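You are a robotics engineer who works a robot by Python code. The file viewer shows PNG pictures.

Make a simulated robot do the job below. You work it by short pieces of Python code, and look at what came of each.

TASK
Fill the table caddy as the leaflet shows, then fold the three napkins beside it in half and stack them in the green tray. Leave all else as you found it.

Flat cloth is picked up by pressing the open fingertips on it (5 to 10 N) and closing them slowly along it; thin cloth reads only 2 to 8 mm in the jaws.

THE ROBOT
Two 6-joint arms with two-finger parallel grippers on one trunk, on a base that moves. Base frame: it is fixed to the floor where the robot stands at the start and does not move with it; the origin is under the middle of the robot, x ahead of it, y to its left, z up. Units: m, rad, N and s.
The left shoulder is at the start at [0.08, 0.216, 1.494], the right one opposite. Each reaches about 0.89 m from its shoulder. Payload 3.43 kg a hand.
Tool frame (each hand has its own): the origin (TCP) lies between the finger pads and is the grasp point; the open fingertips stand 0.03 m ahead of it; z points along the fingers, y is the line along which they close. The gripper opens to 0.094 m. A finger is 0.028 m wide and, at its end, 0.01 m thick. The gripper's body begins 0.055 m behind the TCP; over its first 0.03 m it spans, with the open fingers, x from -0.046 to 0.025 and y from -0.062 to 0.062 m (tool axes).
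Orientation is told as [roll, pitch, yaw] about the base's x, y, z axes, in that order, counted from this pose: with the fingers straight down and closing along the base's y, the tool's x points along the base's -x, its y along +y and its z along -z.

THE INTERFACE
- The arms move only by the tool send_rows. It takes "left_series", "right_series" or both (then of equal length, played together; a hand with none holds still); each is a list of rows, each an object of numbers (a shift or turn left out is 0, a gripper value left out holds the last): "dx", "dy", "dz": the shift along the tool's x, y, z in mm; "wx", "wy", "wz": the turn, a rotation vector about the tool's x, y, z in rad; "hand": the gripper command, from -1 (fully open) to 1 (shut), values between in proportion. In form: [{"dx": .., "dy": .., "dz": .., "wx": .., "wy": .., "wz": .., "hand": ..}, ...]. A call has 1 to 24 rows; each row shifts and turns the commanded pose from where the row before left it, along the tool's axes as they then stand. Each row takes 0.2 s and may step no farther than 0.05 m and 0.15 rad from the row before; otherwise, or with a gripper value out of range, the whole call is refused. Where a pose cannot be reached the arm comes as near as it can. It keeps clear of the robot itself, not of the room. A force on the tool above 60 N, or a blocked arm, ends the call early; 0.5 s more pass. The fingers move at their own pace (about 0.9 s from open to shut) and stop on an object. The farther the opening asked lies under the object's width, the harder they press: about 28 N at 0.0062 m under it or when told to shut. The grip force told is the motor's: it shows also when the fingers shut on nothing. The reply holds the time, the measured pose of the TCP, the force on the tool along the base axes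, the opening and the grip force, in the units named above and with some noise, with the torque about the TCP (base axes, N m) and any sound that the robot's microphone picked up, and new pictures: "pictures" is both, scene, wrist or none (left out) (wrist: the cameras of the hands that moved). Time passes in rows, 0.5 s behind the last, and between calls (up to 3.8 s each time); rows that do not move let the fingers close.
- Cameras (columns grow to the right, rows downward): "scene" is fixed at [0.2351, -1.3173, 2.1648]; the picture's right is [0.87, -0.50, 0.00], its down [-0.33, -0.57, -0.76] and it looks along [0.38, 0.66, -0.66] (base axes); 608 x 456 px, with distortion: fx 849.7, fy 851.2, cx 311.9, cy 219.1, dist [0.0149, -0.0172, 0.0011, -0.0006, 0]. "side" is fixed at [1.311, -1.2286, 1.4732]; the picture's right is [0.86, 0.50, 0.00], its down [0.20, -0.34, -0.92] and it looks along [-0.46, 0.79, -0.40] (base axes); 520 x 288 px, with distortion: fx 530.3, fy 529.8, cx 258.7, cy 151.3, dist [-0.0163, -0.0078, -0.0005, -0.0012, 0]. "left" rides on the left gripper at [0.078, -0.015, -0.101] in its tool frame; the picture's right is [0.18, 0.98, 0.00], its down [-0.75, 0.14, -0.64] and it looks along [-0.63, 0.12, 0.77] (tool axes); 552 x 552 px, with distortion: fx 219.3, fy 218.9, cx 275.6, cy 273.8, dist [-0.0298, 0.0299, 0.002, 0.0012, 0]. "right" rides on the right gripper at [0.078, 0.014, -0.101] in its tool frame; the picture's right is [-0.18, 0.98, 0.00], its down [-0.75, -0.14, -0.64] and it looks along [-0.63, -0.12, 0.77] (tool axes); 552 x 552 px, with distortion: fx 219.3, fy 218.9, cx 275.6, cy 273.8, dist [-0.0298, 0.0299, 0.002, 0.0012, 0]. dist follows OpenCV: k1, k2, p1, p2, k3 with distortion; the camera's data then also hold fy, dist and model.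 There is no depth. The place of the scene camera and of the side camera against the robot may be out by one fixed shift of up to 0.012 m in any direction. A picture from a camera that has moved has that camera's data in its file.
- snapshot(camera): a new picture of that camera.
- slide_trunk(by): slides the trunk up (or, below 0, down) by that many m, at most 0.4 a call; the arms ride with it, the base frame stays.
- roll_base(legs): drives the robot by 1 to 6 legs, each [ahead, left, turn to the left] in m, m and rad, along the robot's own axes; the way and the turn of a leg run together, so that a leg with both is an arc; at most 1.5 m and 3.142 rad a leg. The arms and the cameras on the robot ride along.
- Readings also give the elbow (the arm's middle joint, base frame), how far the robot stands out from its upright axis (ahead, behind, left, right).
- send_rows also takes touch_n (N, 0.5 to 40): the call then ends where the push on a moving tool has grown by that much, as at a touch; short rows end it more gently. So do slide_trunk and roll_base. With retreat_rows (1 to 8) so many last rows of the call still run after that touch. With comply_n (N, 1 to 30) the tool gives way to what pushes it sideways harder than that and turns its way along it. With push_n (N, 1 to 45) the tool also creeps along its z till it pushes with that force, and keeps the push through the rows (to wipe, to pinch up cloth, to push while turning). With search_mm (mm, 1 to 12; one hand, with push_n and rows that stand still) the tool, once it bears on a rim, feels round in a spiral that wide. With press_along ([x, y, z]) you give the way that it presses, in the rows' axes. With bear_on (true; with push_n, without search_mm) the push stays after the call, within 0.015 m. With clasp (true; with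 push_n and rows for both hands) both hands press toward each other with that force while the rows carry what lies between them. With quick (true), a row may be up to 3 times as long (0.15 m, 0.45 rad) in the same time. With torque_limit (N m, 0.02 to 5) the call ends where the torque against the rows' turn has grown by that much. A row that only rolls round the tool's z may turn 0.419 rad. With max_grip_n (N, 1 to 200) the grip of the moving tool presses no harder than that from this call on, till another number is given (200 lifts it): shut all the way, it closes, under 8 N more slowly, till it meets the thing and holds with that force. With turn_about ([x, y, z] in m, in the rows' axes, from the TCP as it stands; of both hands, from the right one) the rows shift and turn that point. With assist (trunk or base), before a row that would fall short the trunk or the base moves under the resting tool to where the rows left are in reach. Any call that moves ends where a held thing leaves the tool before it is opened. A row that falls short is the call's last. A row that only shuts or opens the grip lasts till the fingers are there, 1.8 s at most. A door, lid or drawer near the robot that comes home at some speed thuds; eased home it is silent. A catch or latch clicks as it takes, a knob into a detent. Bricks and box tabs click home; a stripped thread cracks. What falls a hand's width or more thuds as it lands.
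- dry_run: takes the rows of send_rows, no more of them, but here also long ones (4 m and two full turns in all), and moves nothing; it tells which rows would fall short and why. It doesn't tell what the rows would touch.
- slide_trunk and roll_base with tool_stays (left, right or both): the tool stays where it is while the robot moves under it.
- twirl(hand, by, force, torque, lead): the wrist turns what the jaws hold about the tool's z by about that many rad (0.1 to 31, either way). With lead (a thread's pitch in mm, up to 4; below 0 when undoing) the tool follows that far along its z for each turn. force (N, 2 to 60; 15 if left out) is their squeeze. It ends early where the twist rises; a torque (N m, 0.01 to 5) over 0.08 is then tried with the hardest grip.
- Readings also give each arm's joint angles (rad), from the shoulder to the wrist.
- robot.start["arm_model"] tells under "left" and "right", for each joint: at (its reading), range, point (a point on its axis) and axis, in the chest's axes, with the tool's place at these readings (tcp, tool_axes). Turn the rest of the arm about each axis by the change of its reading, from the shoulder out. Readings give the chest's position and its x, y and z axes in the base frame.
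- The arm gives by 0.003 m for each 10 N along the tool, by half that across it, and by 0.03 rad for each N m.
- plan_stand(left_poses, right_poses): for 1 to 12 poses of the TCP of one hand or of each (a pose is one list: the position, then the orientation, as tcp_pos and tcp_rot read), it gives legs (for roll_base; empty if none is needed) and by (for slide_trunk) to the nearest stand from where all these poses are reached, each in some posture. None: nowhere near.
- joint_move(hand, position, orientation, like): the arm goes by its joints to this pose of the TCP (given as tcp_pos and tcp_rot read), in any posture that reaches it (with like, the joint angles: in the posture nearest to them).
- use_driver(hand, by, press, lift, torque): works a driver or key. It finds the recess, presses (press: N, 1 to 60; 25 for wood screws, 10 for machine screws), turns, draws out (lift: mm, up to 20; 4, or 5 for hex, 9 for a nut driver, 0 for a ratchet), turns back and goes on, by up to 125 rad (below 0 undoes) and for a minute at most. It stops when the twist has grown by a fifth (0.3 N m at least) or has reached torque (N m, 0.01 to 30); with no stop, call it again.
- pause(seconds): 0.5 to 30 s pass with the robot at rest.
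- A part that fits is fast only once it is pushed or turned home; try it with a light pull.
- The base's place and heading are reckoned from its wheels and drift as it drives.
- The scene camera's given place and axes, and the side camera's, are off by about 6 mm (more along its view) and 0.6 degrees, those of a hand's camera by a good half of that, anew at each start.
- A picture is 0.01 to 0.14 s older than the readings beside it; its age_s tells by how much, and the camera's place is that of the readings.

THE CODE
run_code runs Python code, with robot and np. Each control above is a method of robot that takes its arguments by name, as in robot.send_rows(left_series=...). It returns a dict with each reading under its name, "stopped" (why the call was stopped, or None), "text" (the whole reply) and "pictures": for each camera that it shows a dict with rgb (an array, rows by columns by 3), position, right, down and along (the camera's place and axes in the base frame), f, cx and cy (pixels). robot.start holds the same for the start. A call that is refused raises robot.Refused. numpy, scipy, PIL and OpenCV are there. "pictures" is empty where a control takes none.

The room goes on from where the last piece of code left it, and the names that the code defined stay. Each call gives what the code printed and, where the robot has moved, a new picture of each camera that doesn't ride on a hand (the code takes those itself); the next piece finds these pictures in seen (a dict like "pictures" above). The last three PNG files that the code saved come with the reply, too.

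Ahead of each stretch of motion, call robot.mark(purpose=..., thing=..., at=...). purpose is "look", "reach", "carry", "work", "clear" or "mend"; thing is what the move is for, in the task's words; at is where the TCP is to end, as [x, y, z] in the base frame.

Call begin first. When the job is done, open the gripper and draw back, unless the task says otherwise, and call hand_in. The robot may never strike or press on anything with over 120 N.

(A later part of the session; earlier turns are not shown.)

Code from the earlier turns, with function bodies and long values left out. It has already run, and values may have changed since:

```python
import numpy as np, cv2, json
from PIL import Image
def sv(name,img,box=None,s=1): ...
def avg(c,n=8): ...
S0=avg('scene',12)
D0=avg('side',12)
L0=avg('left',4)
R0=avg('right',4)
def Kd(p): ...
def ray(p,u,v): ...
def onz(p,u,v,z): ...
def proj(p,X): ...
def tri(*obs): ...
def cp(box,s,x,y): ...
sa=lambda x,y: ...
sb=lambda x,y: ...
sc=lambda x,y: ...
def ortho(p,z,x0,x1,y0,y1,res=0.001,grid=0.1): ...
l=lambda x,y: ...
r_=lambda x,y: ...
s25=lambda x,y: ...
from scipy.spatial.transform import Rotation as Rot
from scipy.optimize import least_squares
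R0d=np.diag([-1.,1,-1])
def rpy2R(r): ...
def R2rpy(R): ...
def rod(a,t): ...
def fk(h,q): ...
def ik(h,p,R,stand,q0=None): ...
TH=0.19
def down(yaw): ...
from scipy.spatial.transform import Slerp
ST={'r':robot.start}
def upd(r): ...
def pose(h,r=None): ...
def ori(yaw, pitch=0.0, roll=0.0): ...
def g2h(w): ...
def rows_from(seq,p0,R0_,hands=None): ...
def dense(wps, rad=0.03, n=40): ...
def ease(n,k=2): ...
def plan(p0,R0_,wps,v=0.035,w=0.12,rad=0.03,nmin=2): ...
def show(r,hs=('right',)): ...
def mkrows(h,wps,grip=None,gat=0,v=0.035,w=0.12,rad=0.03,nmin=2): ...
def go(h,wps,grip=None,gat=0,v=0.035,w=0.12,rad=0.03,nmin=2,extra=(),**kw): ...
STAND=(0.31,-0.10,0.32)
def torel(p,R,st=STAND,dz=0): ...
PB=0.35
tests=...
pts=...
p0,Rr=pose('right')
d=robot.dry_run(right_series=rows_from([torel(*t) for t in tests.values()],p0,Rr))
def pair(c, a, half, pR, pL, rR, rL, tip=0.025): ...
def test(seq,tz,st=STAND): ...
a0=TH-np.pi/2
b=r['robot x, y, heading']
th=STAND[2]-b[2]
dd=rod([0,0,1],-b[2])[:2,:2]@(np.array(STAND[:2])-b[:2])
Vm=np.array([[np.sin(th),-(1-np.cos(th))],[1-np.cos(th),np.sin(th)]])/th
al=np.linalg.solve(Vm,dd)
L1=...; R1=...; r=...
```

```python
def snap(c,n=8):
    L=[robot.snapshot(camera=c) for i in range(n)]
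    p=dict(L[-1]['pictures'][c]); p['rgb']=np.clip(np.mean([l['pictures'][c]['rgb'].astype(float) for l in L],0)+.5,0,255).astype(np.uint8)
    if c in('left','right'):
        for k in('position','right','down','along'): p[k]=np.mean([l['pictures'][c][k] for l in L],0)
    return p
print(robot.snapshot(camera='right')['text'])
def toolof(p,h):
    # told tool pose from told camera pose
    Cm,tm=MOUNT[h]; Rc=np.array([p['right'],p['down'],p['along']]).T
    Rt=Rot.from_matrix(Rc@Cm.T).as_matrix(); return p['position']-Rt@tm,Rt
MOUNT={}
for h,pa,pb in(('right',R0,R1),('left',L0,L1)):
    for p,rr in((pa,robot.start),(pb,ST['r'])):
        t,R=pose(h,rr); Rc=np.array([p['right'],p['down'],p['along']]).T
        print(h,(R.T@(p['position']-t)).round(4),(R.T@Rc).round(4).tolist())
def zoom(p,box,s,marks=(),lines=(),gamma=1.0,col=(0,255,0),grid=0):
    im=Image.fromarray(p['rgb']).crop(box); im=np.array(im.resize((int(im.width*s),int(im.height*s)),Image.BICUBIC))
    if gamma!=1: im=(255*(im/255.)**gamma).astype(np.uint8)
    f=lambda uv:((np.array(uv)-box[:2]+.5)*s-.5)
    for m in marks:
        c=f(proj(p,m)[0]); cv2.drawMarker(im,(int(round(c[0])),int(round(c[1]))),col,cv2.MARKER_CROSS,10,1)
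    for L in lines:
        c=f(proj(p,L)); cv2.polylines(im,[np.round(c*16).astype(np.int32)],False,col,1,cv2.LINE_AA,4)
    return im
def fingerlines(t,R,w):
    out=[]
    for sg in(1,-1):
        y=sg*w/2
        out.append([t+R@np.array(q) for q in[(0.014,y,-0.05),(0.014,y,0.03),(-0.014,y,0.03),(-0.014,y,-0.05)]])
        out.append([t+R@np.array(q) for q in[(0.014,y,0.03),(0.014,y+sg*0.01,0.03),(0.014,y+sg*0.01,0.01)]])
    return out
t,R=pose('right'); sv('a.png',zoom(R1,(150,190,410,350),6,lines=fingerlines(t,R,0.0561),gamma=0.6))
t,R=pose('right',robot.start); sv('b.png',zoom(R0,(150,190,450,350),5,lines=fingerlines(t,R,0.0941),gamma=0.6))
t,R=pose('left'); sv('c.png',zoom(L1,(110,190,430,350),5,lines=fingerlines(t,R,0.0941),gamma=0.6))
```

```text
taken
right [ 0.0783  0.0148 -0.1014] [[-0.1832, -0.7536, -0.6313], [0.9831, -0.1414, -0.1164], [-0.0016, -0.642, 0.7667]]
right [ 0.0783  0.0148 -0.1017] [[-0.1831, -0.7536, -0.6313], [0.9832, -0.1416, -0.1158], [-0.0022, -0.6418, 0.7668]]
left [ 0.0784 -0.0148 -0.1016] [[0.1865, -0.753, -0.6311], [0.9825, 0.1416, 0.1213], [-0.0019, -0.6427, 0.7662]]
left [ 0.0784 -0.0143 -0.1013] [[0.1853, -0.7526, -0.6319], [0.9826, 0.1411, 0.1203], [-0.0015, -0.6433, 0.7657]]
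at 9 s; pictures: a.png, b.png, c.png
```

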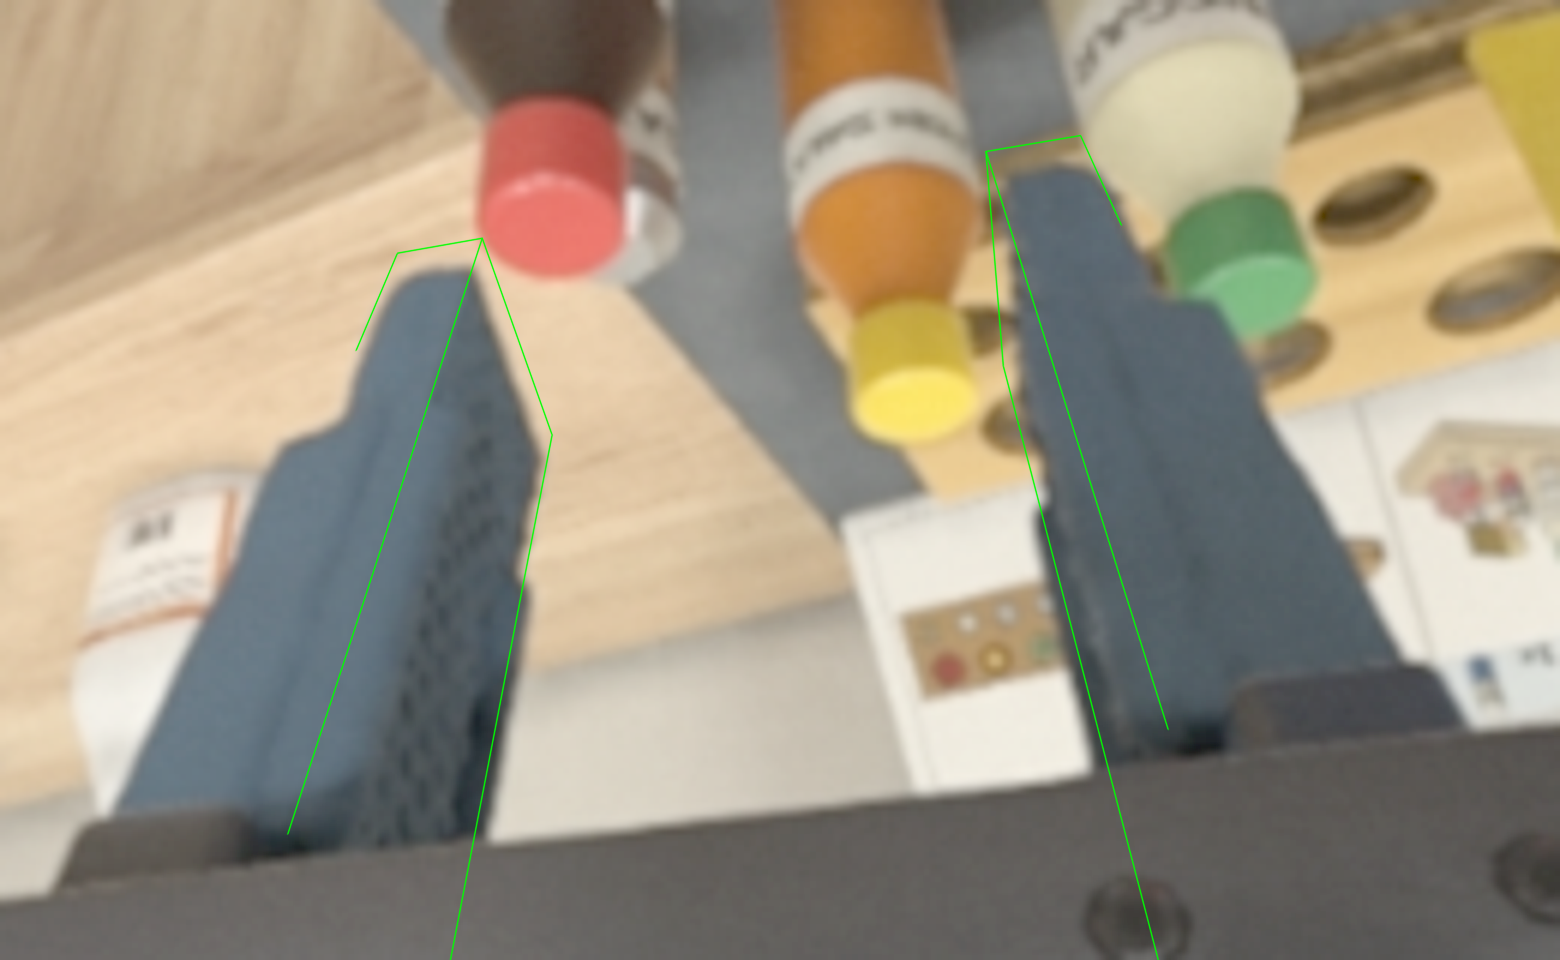

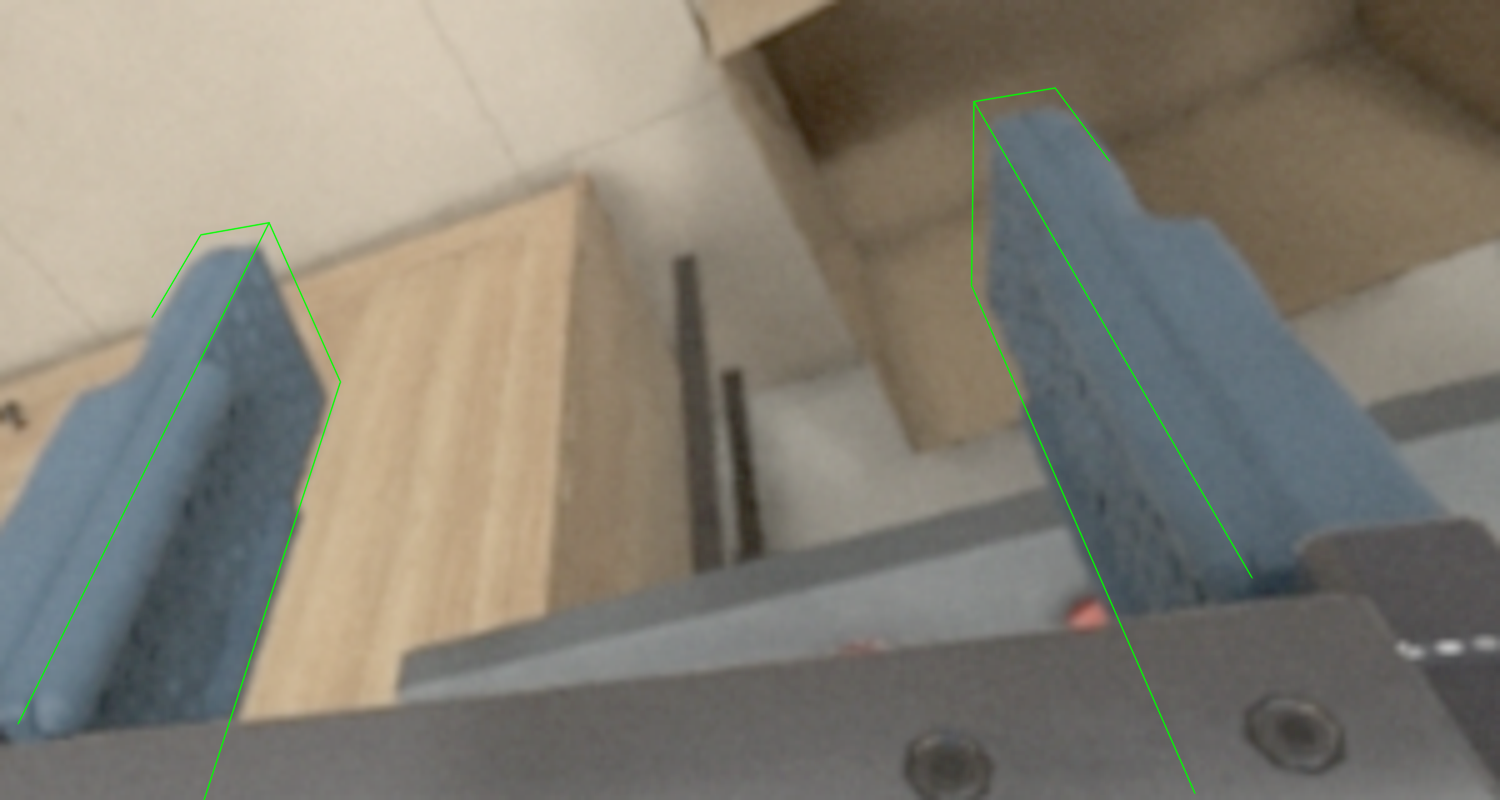

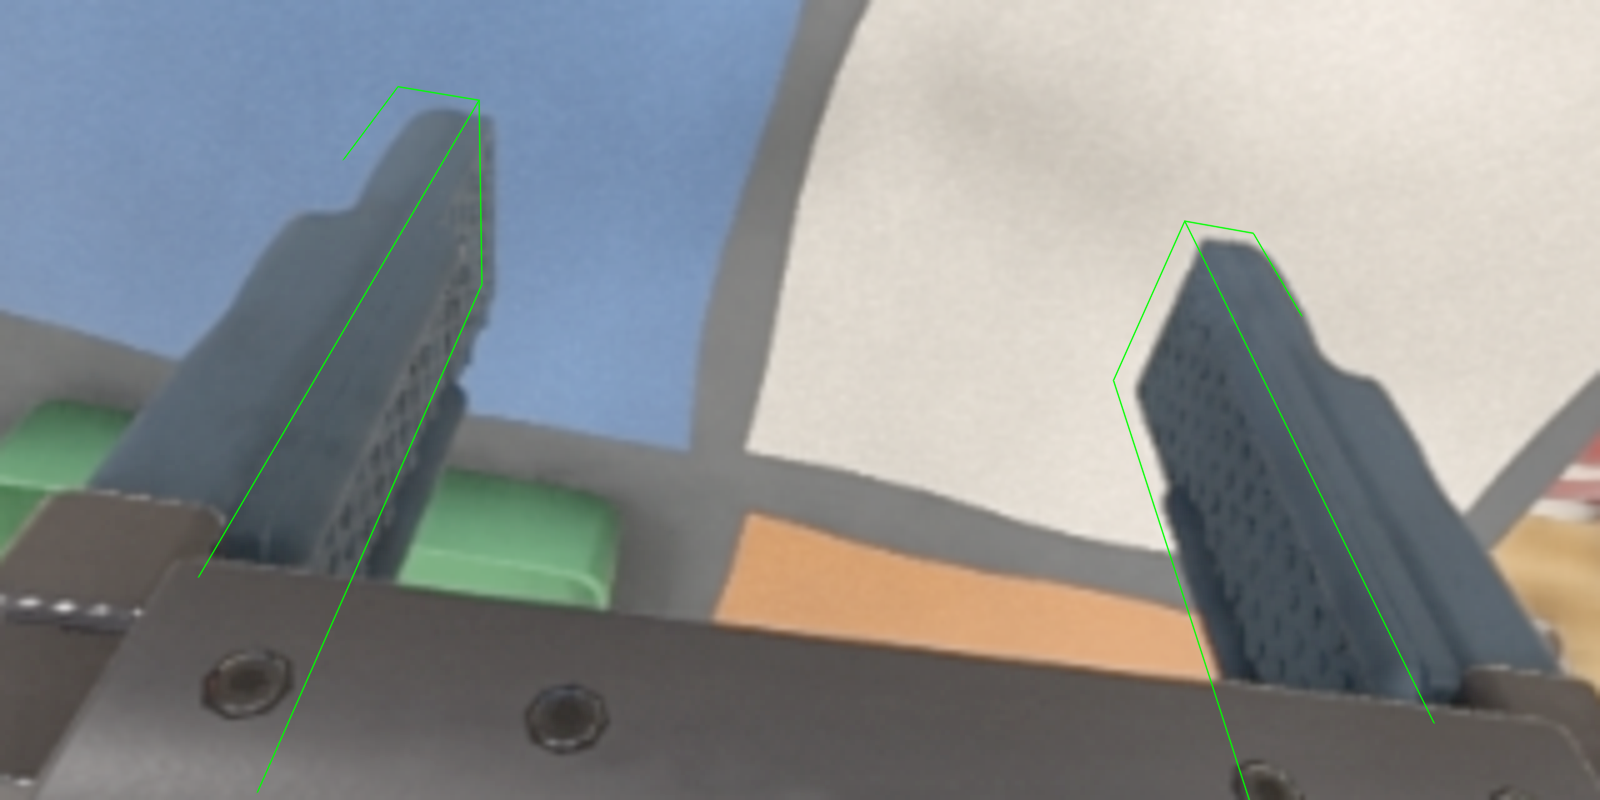

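```python
sv('a.png',zoom(R1,(170,30,552,290),4,gamma=0.7))
sv('b.png',zoom(L1,(0,170,110,470),5,gamma=0.8))
S1=snap('scene',10);D1=snap('side',10)
print(S1['position'],S1['along'],D1['position'])
sv('c.png',np.array(Image.fromarray(zoom(L1,(0,290,110,400),12,gamma=0.9)).rotate(180)))
```

```text
[ 0.2351 -1.3173  2.1648] [ 0.3754  0.6552 -0.6556] [ 1.311  -1.2286  1.4732]
at 9 s; pictures: a.png, b.png, c.png
```

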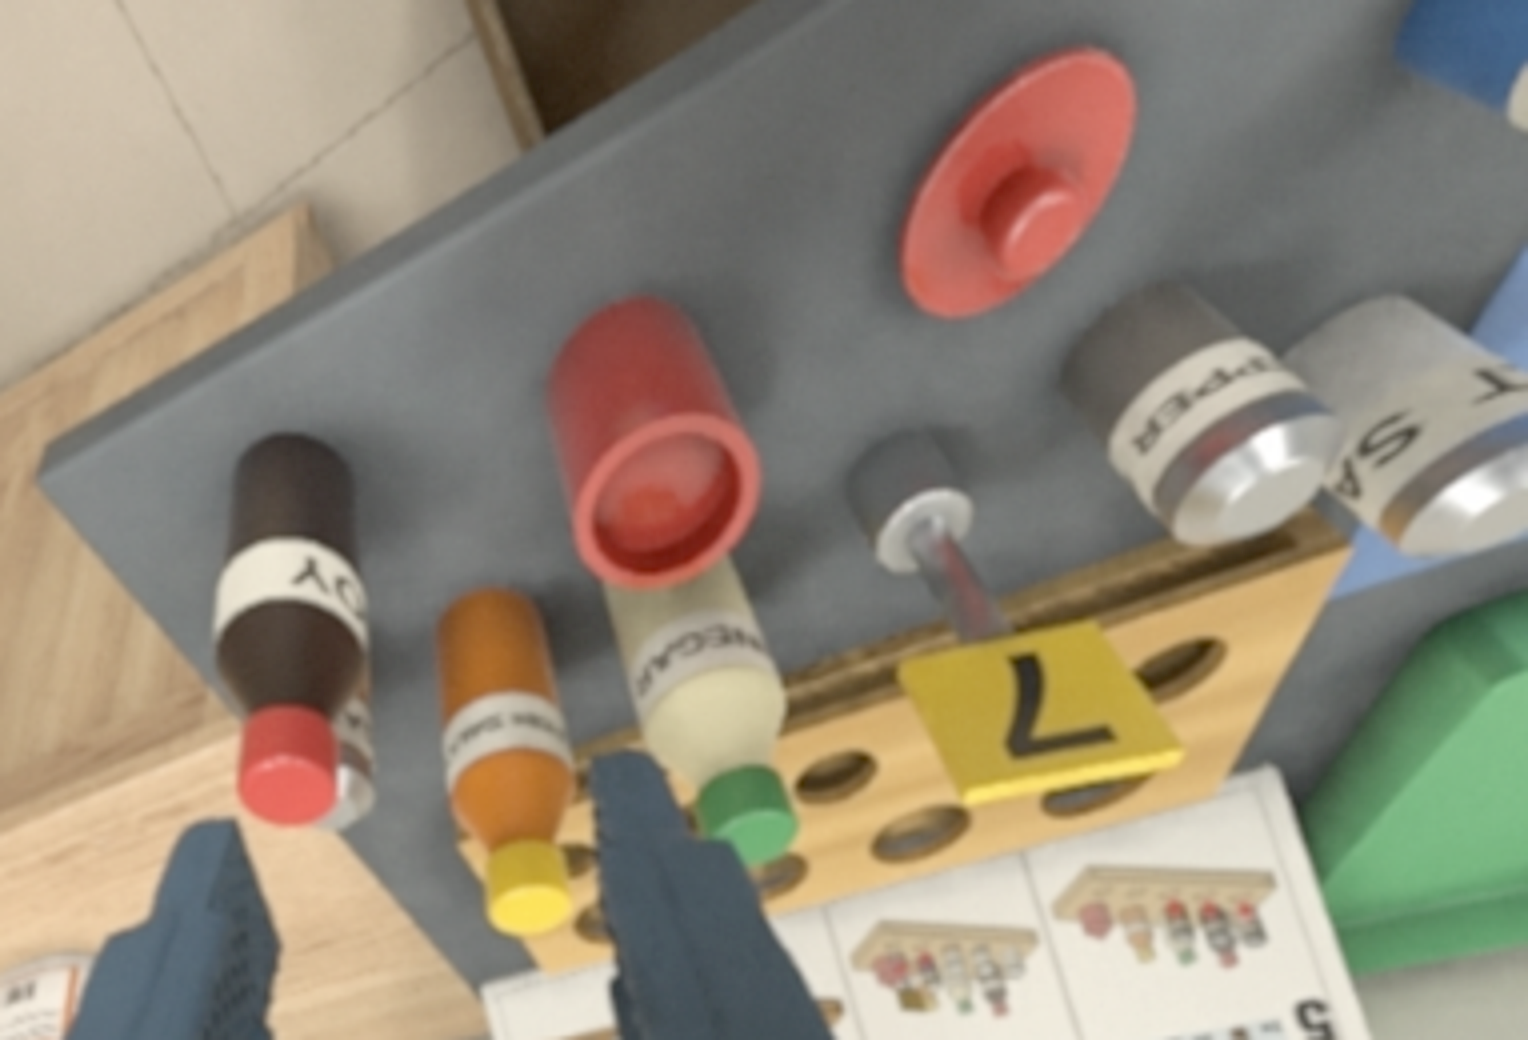

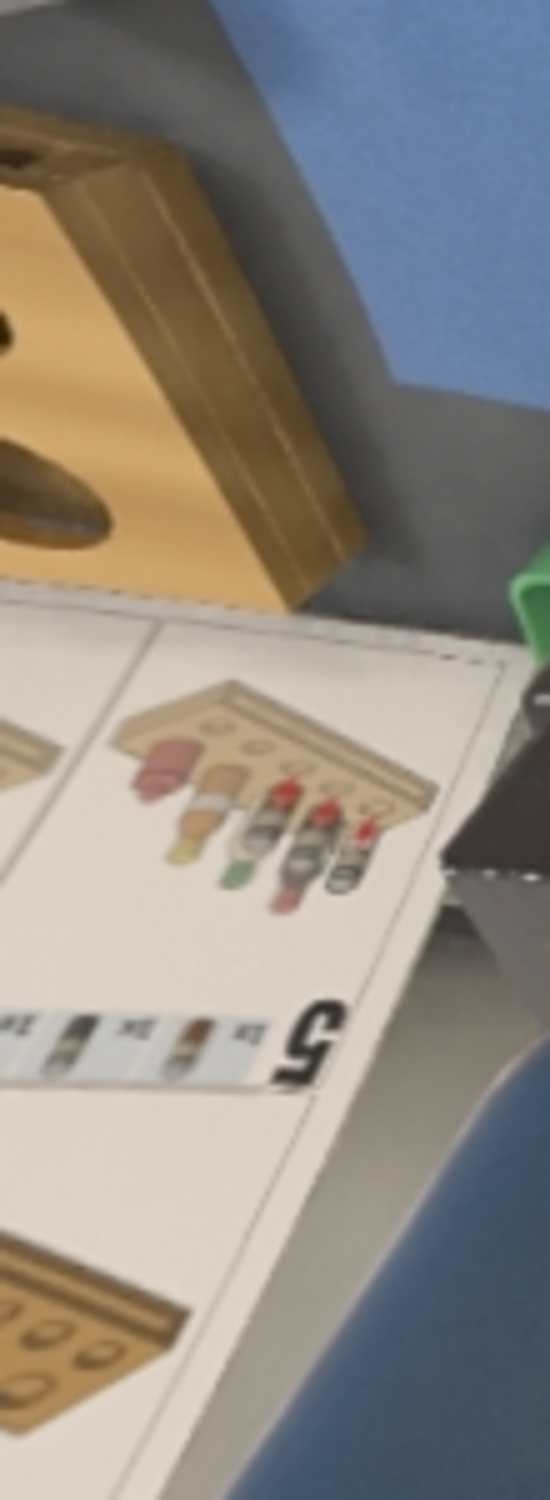

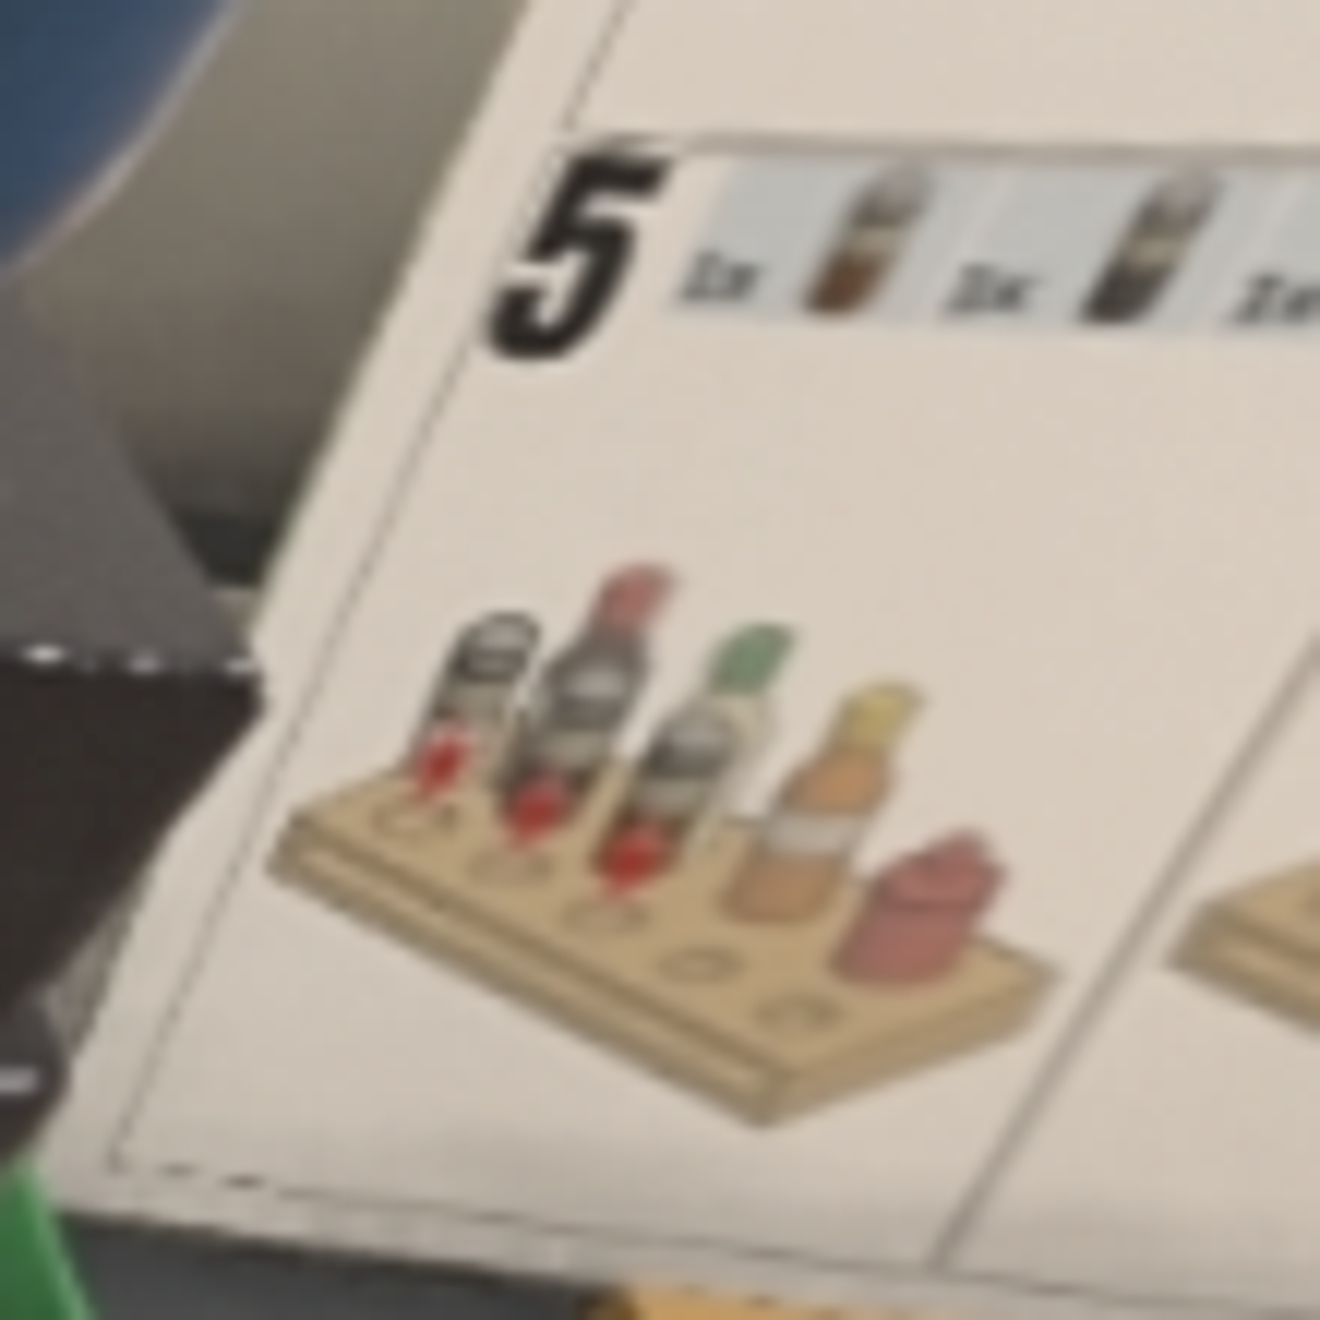

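```python
ra=lambda x,y:cp((170,30),4,x,y); lb=lambda x,y:cp((0,170),5,x,y); h2=lambda x,y:cp((0,0),2,x,y)
IM={'S0':('scene',S0),'D0':('side',D0),'R1':('right',R1),'L1':('left',L1)}
OBS=[]
for k,(a,b) in pts.items() if False else []: pass
pp={'A':((594,60),(1024,273)),'B':((361,199),(744,236)),'C':((884,630),(544,577)),'D':((1126,462),(895,640)),'Cb':((882,682),(543,643)),
'b1':((609,156),(925,311)),'b2':((723,244),(895,383)),'b3':((843,336),(862,463)),'b4':((968,434),(824,552)),
'f1':((483,207),(799,280)),'f2':((576,282),(768,337)),'f3':((673,360),(736,398)),'f4':((774,441),(702,466)),'f5':((880,524),(662,540)),
'soy':((571,655),(171,277)),'chili':((665,485),(397,267)),'vin':((541,388),(449,197)),'sugar':((738,698),(302,446)),'salt':((283,180),(645,143)),'pot':((413,590),(314,318))}
for k,(a,b) in pp.items():
    OBS.append((k,'S0',cp((215,215),5,*a),0.3)); OBS.append((k,'D0',cp((170,125),5,*b),0.3))
for k,a in {'pepper':(306,297),'knob':(250,510),'lid':(251,545),'standb':(419,450)}.items(): OBS.append((k,'S0',cp((215,215),5,*a),0.4))
for k,a in {'soy':(287,790),'chili':(528,907),'vin':(753,834),'pot':(664,498),'pepper':(1255,503),'knob':(1040,233),'lid':(1017,186),'standb':(923,529),'B':(1354,541),'f3':(837,776),'b2':(921,832),'f1':(1178,668),'tabFR':(37,482),'lfBL':(1275,764),'lfBR':(480,985)}.items(): OBS.append((k,'R1',ra(*a),0.5))
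OBS.append(('lfTL','R1',h2(1091,751),0.7))
for k,a in {'lfTL':(960,250),'lfTR':(1353,476),'lfBL':(832,548),'lfBR':(1186,803),'tabFR':(846,1077),'tabBL':(673,231),'tabBR':(1362,690)}.items(): OBS.append((k,'S0',cp((0,0),2.5,*a),0.6))
for k,a in {'lfTL':(1421,263),'lfTR':(1448,497),'lfBL':(1176,548),'tabFR':(521,764),'tabFL':(908,320),'wNL':(914,324),'wFL':(1133,349),'wFR':(1094,430),'wNR':(848,399),'bNL':(843,405),'bFL':(1092,436),'oNL':(1161,352)}.items(): OBS.append((k,'D0',cp((0,0),3,*a),0.7))
for k,a in {'wFL':(411,285),'wFR':(636,474),'wNR':(272,652),'bNL':(298,665),'bFL':(660,485),'bNR':(548,913),'oNL':(443,267),'oNR':(667,448),'oFL':(754,127)}.items(): OBS.append((k,'S0',cp((70,70),4,*a),0.4))
for k,a in {'bNL':(599,171),'bFL':(496,559),'bFR':(156,491),'wNR':(640,174),'wFR':(518,560),'wNL':(1071,319),'oNR':(519,586)}.items(): OBS.append((k,'L1',h2(*a),0.6))
OBS+= [('A','L1',lb(289,615),0.5),('B','L1',lb(45,194),0.5),('Ab','L1',lb(368,543),0.7),('Bb','L1',lb(184,147),0.7)]
OBS+= [('wNL','S1',None,0)][:0]
CAM={c:np.zeros(6) for c in('scene','side','left','right')}
def corr(p,c,x=None):
    x=CAM[c] if x is None else x
    Rc=np.array([p['right'],p['down'],p['along']]).T; Rc=Rot.from_matrix(Rc).as_matrix()
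    q=dict(p); q['position']=p['position']+Rc@x[:3]; Rn=Rc@Rot.from_rotvec(x[3:]).as_matrix()
    q['right'],q['down'],q['along']=Rn.T; return q
def fproj(p,X):
    X=np.atleast_2d(X)-p['position']; z=X@p['along']; x=X@p['right']/z; y=X@p['down']/z
    r2=x*x+y*y;k1,k2,p1,p2,k3=p['dist']; f=1+k1*r2+k2*r2*r2
    return np.stack([p['f']*(x*f+2*p1*x*y+p2*(r2+2*x*x))+p['cx'],p['fy']*(y*f+p1*(r2+2*y*y)+2*p2*x*y)+p['cy']],-1)
MT={'right':(np.array([0.0783,0.0148,-0.1015]),Rot.from_matrix([[-0.1832,-0.7536,-0.6313],[0.9831,-0.1415,-0.1161],[-0.0019,-0.6419,0.7667]]).as_matrix()),
    'left':(np.array([0.0784,-0.0146,-0.1015]),Rot.from_matrix([[0.1859,-0.7528,-0.6315],[0.9825,0.1413,0.1208],[-0.0017,-0.643,0.766]]).as_matrix())}
def toolcam(h):
    p=dict(R1 if h=='right' else L1); p['position']=MT[h][0]; p['right'],p['down'],p['along']=MT[h][1].T; return p
# gripper features (tool frame, symmetric in y), seen by both hand cameras
g6=lambda x,y:cp((150,190),6,x,y); g5=lambda x,y:cp((150,190),5,x,y); gl=lambda x,y:cp((110,190),5,x,y)
GOBS=[('right','s1',-1,0,h2(267,728.5)),('right','s2',-1,0,h2(377.5,717)),('right','s2',1,0,g5(948,766)),('right','s1',1,0,g5(1295,733)),
      ('left','s1',-1,0,gl(246,682)),('left','s2',-1,0,gl(567,718)),('left','s2',1,0,h2(727,697)),('left','s1',1,0,h2(831,708)),
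      ('right','tn',-1,0.0561,g6(472,270)),('right','tn',1,0.0561,g6(1008,176)),('right','tn',-1,0.0941,g5(260,247)),('right','tn',1,0.0941,g5(991,120)),
      ('left','tn',-1,0.0941,gl(494,117)),('left','tn',1,0.0941,gl(1202,238)),
      ('right','tf',-1,0.0561,g6(539,459)),('right','tf',-1,0.0941,g5(326,401)),('right','tf',1,0.0941,g5(989,303)),('left','tf',1,0.0941,gl(1136,390)),('left','tf',-1,0.0941,gl(494,300))]
G0={'s1':[0.02,0.04,-0.062],'s2':[0.02,0.024,-0.062],'tn':[0.012,0.001,0.03],'tf':[-0.012,0.001,0.03]}
def bundle(extra=None,verbose=True):
    global LM,GF
    names=sorted(set(o[0] for o in OBS)); X0=[]
    for n in names:
        ob=[(corr(IM[o[1]][1],IM[o[1]][0]),*o[2]) for o in OBS if o[0]==n]
        X0.append(tri(*ob)[0] if len(ob)>1 else onz(*ob[0],0.878))
    cams=list(CAM); gn=list(G0)
    x0=np.r_[np.concatenate([CAM[c] for c in cams]),np.ravel(X0),np.ravel([G0[g] for g in gn]),0.878,0.909]
    nL=len(names)
    def un(x): return {c:x[6*i:6*i+6] for i,c in enumerate(cams)},dict(zip(names,x[24:24+3*nL].reshape(-1,3))),dict(zip(gn,x[24+3*nL:-2].reshape(-1,3))),x[-2],x[-1]
    def f(x):
        C,L,G,zt,zc=un(x); cc={k:corr(p,c,C[c]) for k,(c,p) in IM.items()}; out=[]
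        for n,im,uv,sg in OBS: out.append((fproj(cc[im],L[n])[0]-uv)/sg)
        tc={h:corr(toolcam(h),h,C[h]) for h in('left','right')}
        for h,g,sg,w,uv in GOBS: out.append((fproj(tc[h],np.array([G[g][0],sg*(G[g][1]+w/2),G[g][2]]))[0]-uv)/0.5)
        for c in cams:
            s=(0.012,0.01) if c in('scene','side') else (0.002,0.004)
            out+= [C[c][:3]/s[0],C[c][3:]/s[1]]
        out.append([(G['tn'][0]+G['tf'][0])/0.0003,(G['tn'][2]-0.03)/0.001,(G['tf'][2]-G['tn'][2])/0.0003,(G['tn'][1]-G['tf'][1])/0.0003,(G['s1'][0]-G['s2'][0])/0.0003,(G['s1'][2]-G['s2'][2])/0.0003])
        for n in names:
            if n in('A','B','C','D') or (len(n)==2 and n[1].isdigit()): out.append([(L[n][2]-zc)/0.0003])
            if n[:3]=='tab' or n in('Ab','Bb','Cb'): out.append([(L[n][2]-zt)/0.001])
            if len(n)==3 and n[0] in'wbo' and n[1] in'NF': out.append([(L[n][2]-zt-0.002)/0.001])
        if extra: out+=extra(L,zt,zc)
        return np.concatenate(out)
    s=least_squares(f,x0,loss='soft_l1',f_scale=1.5,x_scale=0.001)
    C,LM,GF,zt,zc=un(s.x); CAM.update(C)
    if verbose:
        print('cost',s.cost,'n',len(s.fun),'zt',zt,'zc',zc)
        for c in cams: print(c,(C[c][:3]*1000).round(1),np.degrees(C[c][3:]).round(2))
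        print({g:v.round(4).tolist() for g,v in GF.items()})
        for i,o in enumerate(OBS):
            e=s.fun[2*i:2*i+2]
            if np.abs(e).max()>2: print('  res',o[0],o[1],(e*o[3]).round(1))
        print('grip res',(s.fun[2*len(OBS):2*len(OBS)+2*len(GOBS)]*0.5).round(1))
        for n in names: print(n,LM[n].round(4),end='; ')
    return zt,zc
ZT,ZC=bundle()
```

```text
cost 39.07513180737648 n 297 zt 0.8802115365838322 zc 0.9129629174338143
scene [-4.1  2.3 -8. ] [-0.25  0.23  0.69]
side [-8.3  2.1  0.8] [0.23 0.01 0.45]
left [-1.9 -0.9 -2.7] [ 0.24 -0.13  0.12]
right [-0.2 -2.5  1.7] [ 0.19 -0.06 -0.08]
{'s1': [0.0237, 0.0404, -0.0646], 's2': [0.0237, 0.0222, -0.0645], 'tn': [0.0137, 0.0014, 0.0299], 'tf': [-0.0137, 0.0016, 0.0298]}
  res tabFR S0 [ 0.6 -1.5]
  res lfBL D0 [-0.3  2.1]
grip res [ 0.1 -0.  -0.1 -0.  -0.2  0.3  0.1 -0.2  0.   0.2 -0.1 -0.1  0.1 -0.2
 -0.  -0.  -0.1 -0.5 -0.3  0.1 -0.3 -0.3  0.1  0.3 -0.1  0.5  0.3  0.1
  0.1  0.1  0.5  0.1  0.  -0.1 -0.2  0.3 -0.1 -1. ]
A [ 0.9753 -0.1281  0.9131]; Ab [ 0.9757 -0.129   0.8802]; B [ 0.8426 -0.1525  0.9128]; Bb [ 0.8433 -0.152   0.8802]; C [ 0.8992 -0.4662  0.9128]; Cb [ 0.8995 -0.4663  0.8817]; D [ 1.0325 -0.4424  0.913 ]; b1 [ 0.9478 -0.185   0.913 ]; b2 [ 0.9608 -0.2563  0.913 ]; b3 [ 0.9739 -0.3271  0.913 ]; b4 [ 0.9865 -0.3984  0.9129]; bFL [0.8578 0.1315 0.8822]; bFR [ 0.8981 -0.1143  0.8822]; bNL [0.611  0.0918 0.8825]; bNR [ 0.6511 -0.1532  0.8822]; chili [ 0.8165 -0.4355  1.0117]; f1 [ 0.8846 -0.1834  0.9129]; f2 [ 0.8953 -0.2437  0.913 ]; f3 [ 0.9062 -0.3027  0.913 ]; f4 [ 0.9172 -0.3617  0.9129]; f5 [ 0.928  -0.4209  0.913 ]; knob [ 0.7193 -0.285   0.9121]; lfBL [ 1.0035 -0.0775  0.885 ]; lfBR [ 1.0865 -0.489   0.8825]; lfTL [ 1.1501 -0.0502  1.1445]; lfTR [ 1.2333 -0.4583  1.1415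]; lid [ 0.7212 -0.2792  0.8841]; oFL [1.0853 0.4435 0.8822]; oNL [0.8376 0.4035 0.8818]; oNR [0.8775 0.1601 0.8825]; pepper [ 0.772  -0.2375  0.9622]; pot [ 0.7396 -0.3794  0.9439]; salt [ 0.797  -0.1714  0.9606]; soy [ 0.7447 -0.4866  1.0119]; standb [ 0.7905 -0.2951  0.9164]; sugar [ 0.8101 -0.497   0.9597]; tabBL [1.1339 0.4719 0.8802]; tabBR [ 1.299  -0.4614  0.8802]; tabFL [0.5476 0.3709 0.8802]; tabFR [ 0.7189 -0.5649  0.8786]; vin [ 0.8022 -0.3695  1.0117]; wFL [0.8111 0.3949 0.8822]; wFR [0.851  0.1484 0.8821]; wNL [0.5622 0.3565 0.8822]; wNR [0.6037 0.11   0.8821];
at 9 s; pictures: none, as the robot has not moved
```

```python
def circ(c,r,z=None,n=48):
    a=np.linspace(0,2*np.pi,n+1); z=c[2] if z is None else z
    return np.stack([c[0]+r*np.cos(a),c[1]+r*np.sin(a),np.full(n+1,z)],-1)
def C_(k): return corr(IM[k][1],IM[k][0])
def edges(p,X,rng=2.0,thr=6):
    # X: dense 3D curve; returns pixel points of strongest colour edge along the normal
    uv=fproj(p,X); t=np.gradient(uv,axis=0); n=np.stack([t[:,1],-t[:,0]],-1); n/=np.linalg.norm(n,axis=1)[:,None]+1e-9
    s=np.arange(-rng-0.5,rng+0.51,0.125); G=uv[:,None,:]+s[None,:,None]*n[:,None,:]
    from scipy.ndimage import map_coordinates,gaussian_filter1d
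    im=p['rgb'].astype(float)
    I=np.stack([map_coordinates(im[:,:,c],[G[...,1],G[...,0]],order=3,mode='nearest') for c in range(3)],-1)
    g=np.linalg.norm(gaussian_filter1d(I,3,axis=1,order=1),axis=-1)*8
    k=4+np.argmax(g[:,4:-4],1); ok=(k>4)&(k<len(s)-5)&(g[np.arange(len(k)),k]>thr)
    return uv+s[k][:,None]*n,n,ok,g[np.arange(len(k)),k]
def fitcirc(ps,c,r,freez=False,freer=True,rng=2.0,arc=None,it=3,thr=6):
    x=np.array([c[0],c[1],c[2],r],float)
    for i in range(it):
        E=[]
        for p in ps:
            e,n,ok,g=edges(p,circ(x[:3],x[3],n=72),rng if i==0 else min(rng,1.3),thr)
            if arc is not None: ok&=arc(p,circ(x[:3],x[3],n=72))
            E.append((e,n,ok))
        x1=x.copy()
        def f(y):
            o=[(((fproj(p,circ(y[:3],y[3],n=72))-e)*n).sum(1))[ok] for p,(e,n,ok) in zip(ps,E)]
            return np.r_[np.concatenate(o),0 if freez else (y[2]-c[2])*1e5,0 if freer else (y[3]-r)*1e5]
        s=least_squares(f,x,loss='cauchy',f_scale=0.3,x_scale=0.001); x=s.x
    return x,float(np.median(np.abs(s.fun))),len(s.fun)
HR={}
for k in['b1','b2','b3','b4','f1','f2','f3','f4','f5']:
    r0={'b':0.022,'f':0.017}[k[0]]+(0.003 if k=='b4' else 0)-(0.001 if k in('f4','f5') else 0)
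    x,e,n=fitcirc([C_('S0')],LM[k],r0); x2,e2,n2=fitcirc([C_('D0')],LM[k],r0); HR[k]=(x[3]+x2[3])/2
    print(k,x.round(4),round(e,2),x2.round(4),round(e2,2))
PROF={'bottle':[(0.020,0),(0.020,0.088),(0.012,0.113),(0.012,0.1315)],'shaker':[(0.0153,0),(0.0153,0.072),(0.009,0.080)],'pot':[(0.0235,0),(0.0235,0.0637),(0.018,0.0637)],
      'lid':[(0.0235,0.008),(0.008,0.012),(0.008,0.026)],'picks':[(0.0135,0),(0.0135,0.075),(0.008,0.083)],'stand':[(0.013,0),(0.013,0.036)]}
KIND={'soy':'bottle','vin':'bottle','chili':'bottle','salt':'shaker','pepper':'shaker','sugar':'shaker','pot':'pot','lid':'lid','picks':'picks','stand':'stand'}
POS={k:LM[k][:2].copy() for k in KIND if k in LM}; POS['stand']=LM['standb'][:2].copy(); POS['picks']=onz(C_('S0'),*cp((215,215),5,131,277),ZT+0.083)[:2]; POS['lid']=np.array([0.719,-0.283])
def lathe(k,xy=None,z0=None): 
    xy=POS[k] if xy is None else xy; z0=ZT if z0 is None else z0
    return [circ([*xy,z0+z],r) for r,z in PROF[KIND[k]]]
allL=sum([lathe(k) for k in KIND],[])
sv('a.png',zoom(C_('S0'),(225,235,385,410),8,lines=allL,gamma=0.7))
sv('b.png',zoom(C_('D0'),(185,135,315,260),10,lines=allL,gamma=0.7))
sv('c.png',zoom(C_('R1'),(200,30,552,280),4.5,lines=allL,gamma=0.7))
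```

```text
b1 [ 0.948  -0.1849  0.913   0.0221] 0.07 [ 0.9478 -0.185   0.913   0.0218] 0.07
b2 [ 0.9609 -0.2559  0.913   0.0221] 0.07 [ 0.9607 -0.2563  0.913   0.0217] 0.06
b3 [ 0.9738 -0.3269  0.913   0.0222] 0.07 [ 0.9736 -0.3274  0.913   0.0219] 0.07
b4 [ 0.9865 -0.3978  0.9129  0.0251] 0.07 [ 0.9867 -0.3986  0.9129  0.0249] 0.08
f1 [ 0.885  -0.1841  0.9129  0.0171] 0.07 [ 0.8842 -0.1836  0.9129  0.0169] 0.07
f2 [ 0.8956 -0.2434  0.913   0.0172] 0.07 [ 0.895  -0.2434  0.913   0.017 ] 0.06
f3 [ 0.9063 -0.3025  0.913   0.0173] 0.07 [ 0.9063 -0.303   0.913   0.017 ] 0.07
f4 [ 0.9171 -0.3615  0.9129  0.0152] 0.07 [ 0.9172 -0.362   0.9129  0.015 ] 0.07
f5 [ 0.928  -0.4207  0.913   0.0152] 0.06 [ 0.9279 -0.4213  0.913   0.0149] 0.06
at 9 s; pictures: a.png, b.png, c.png
```

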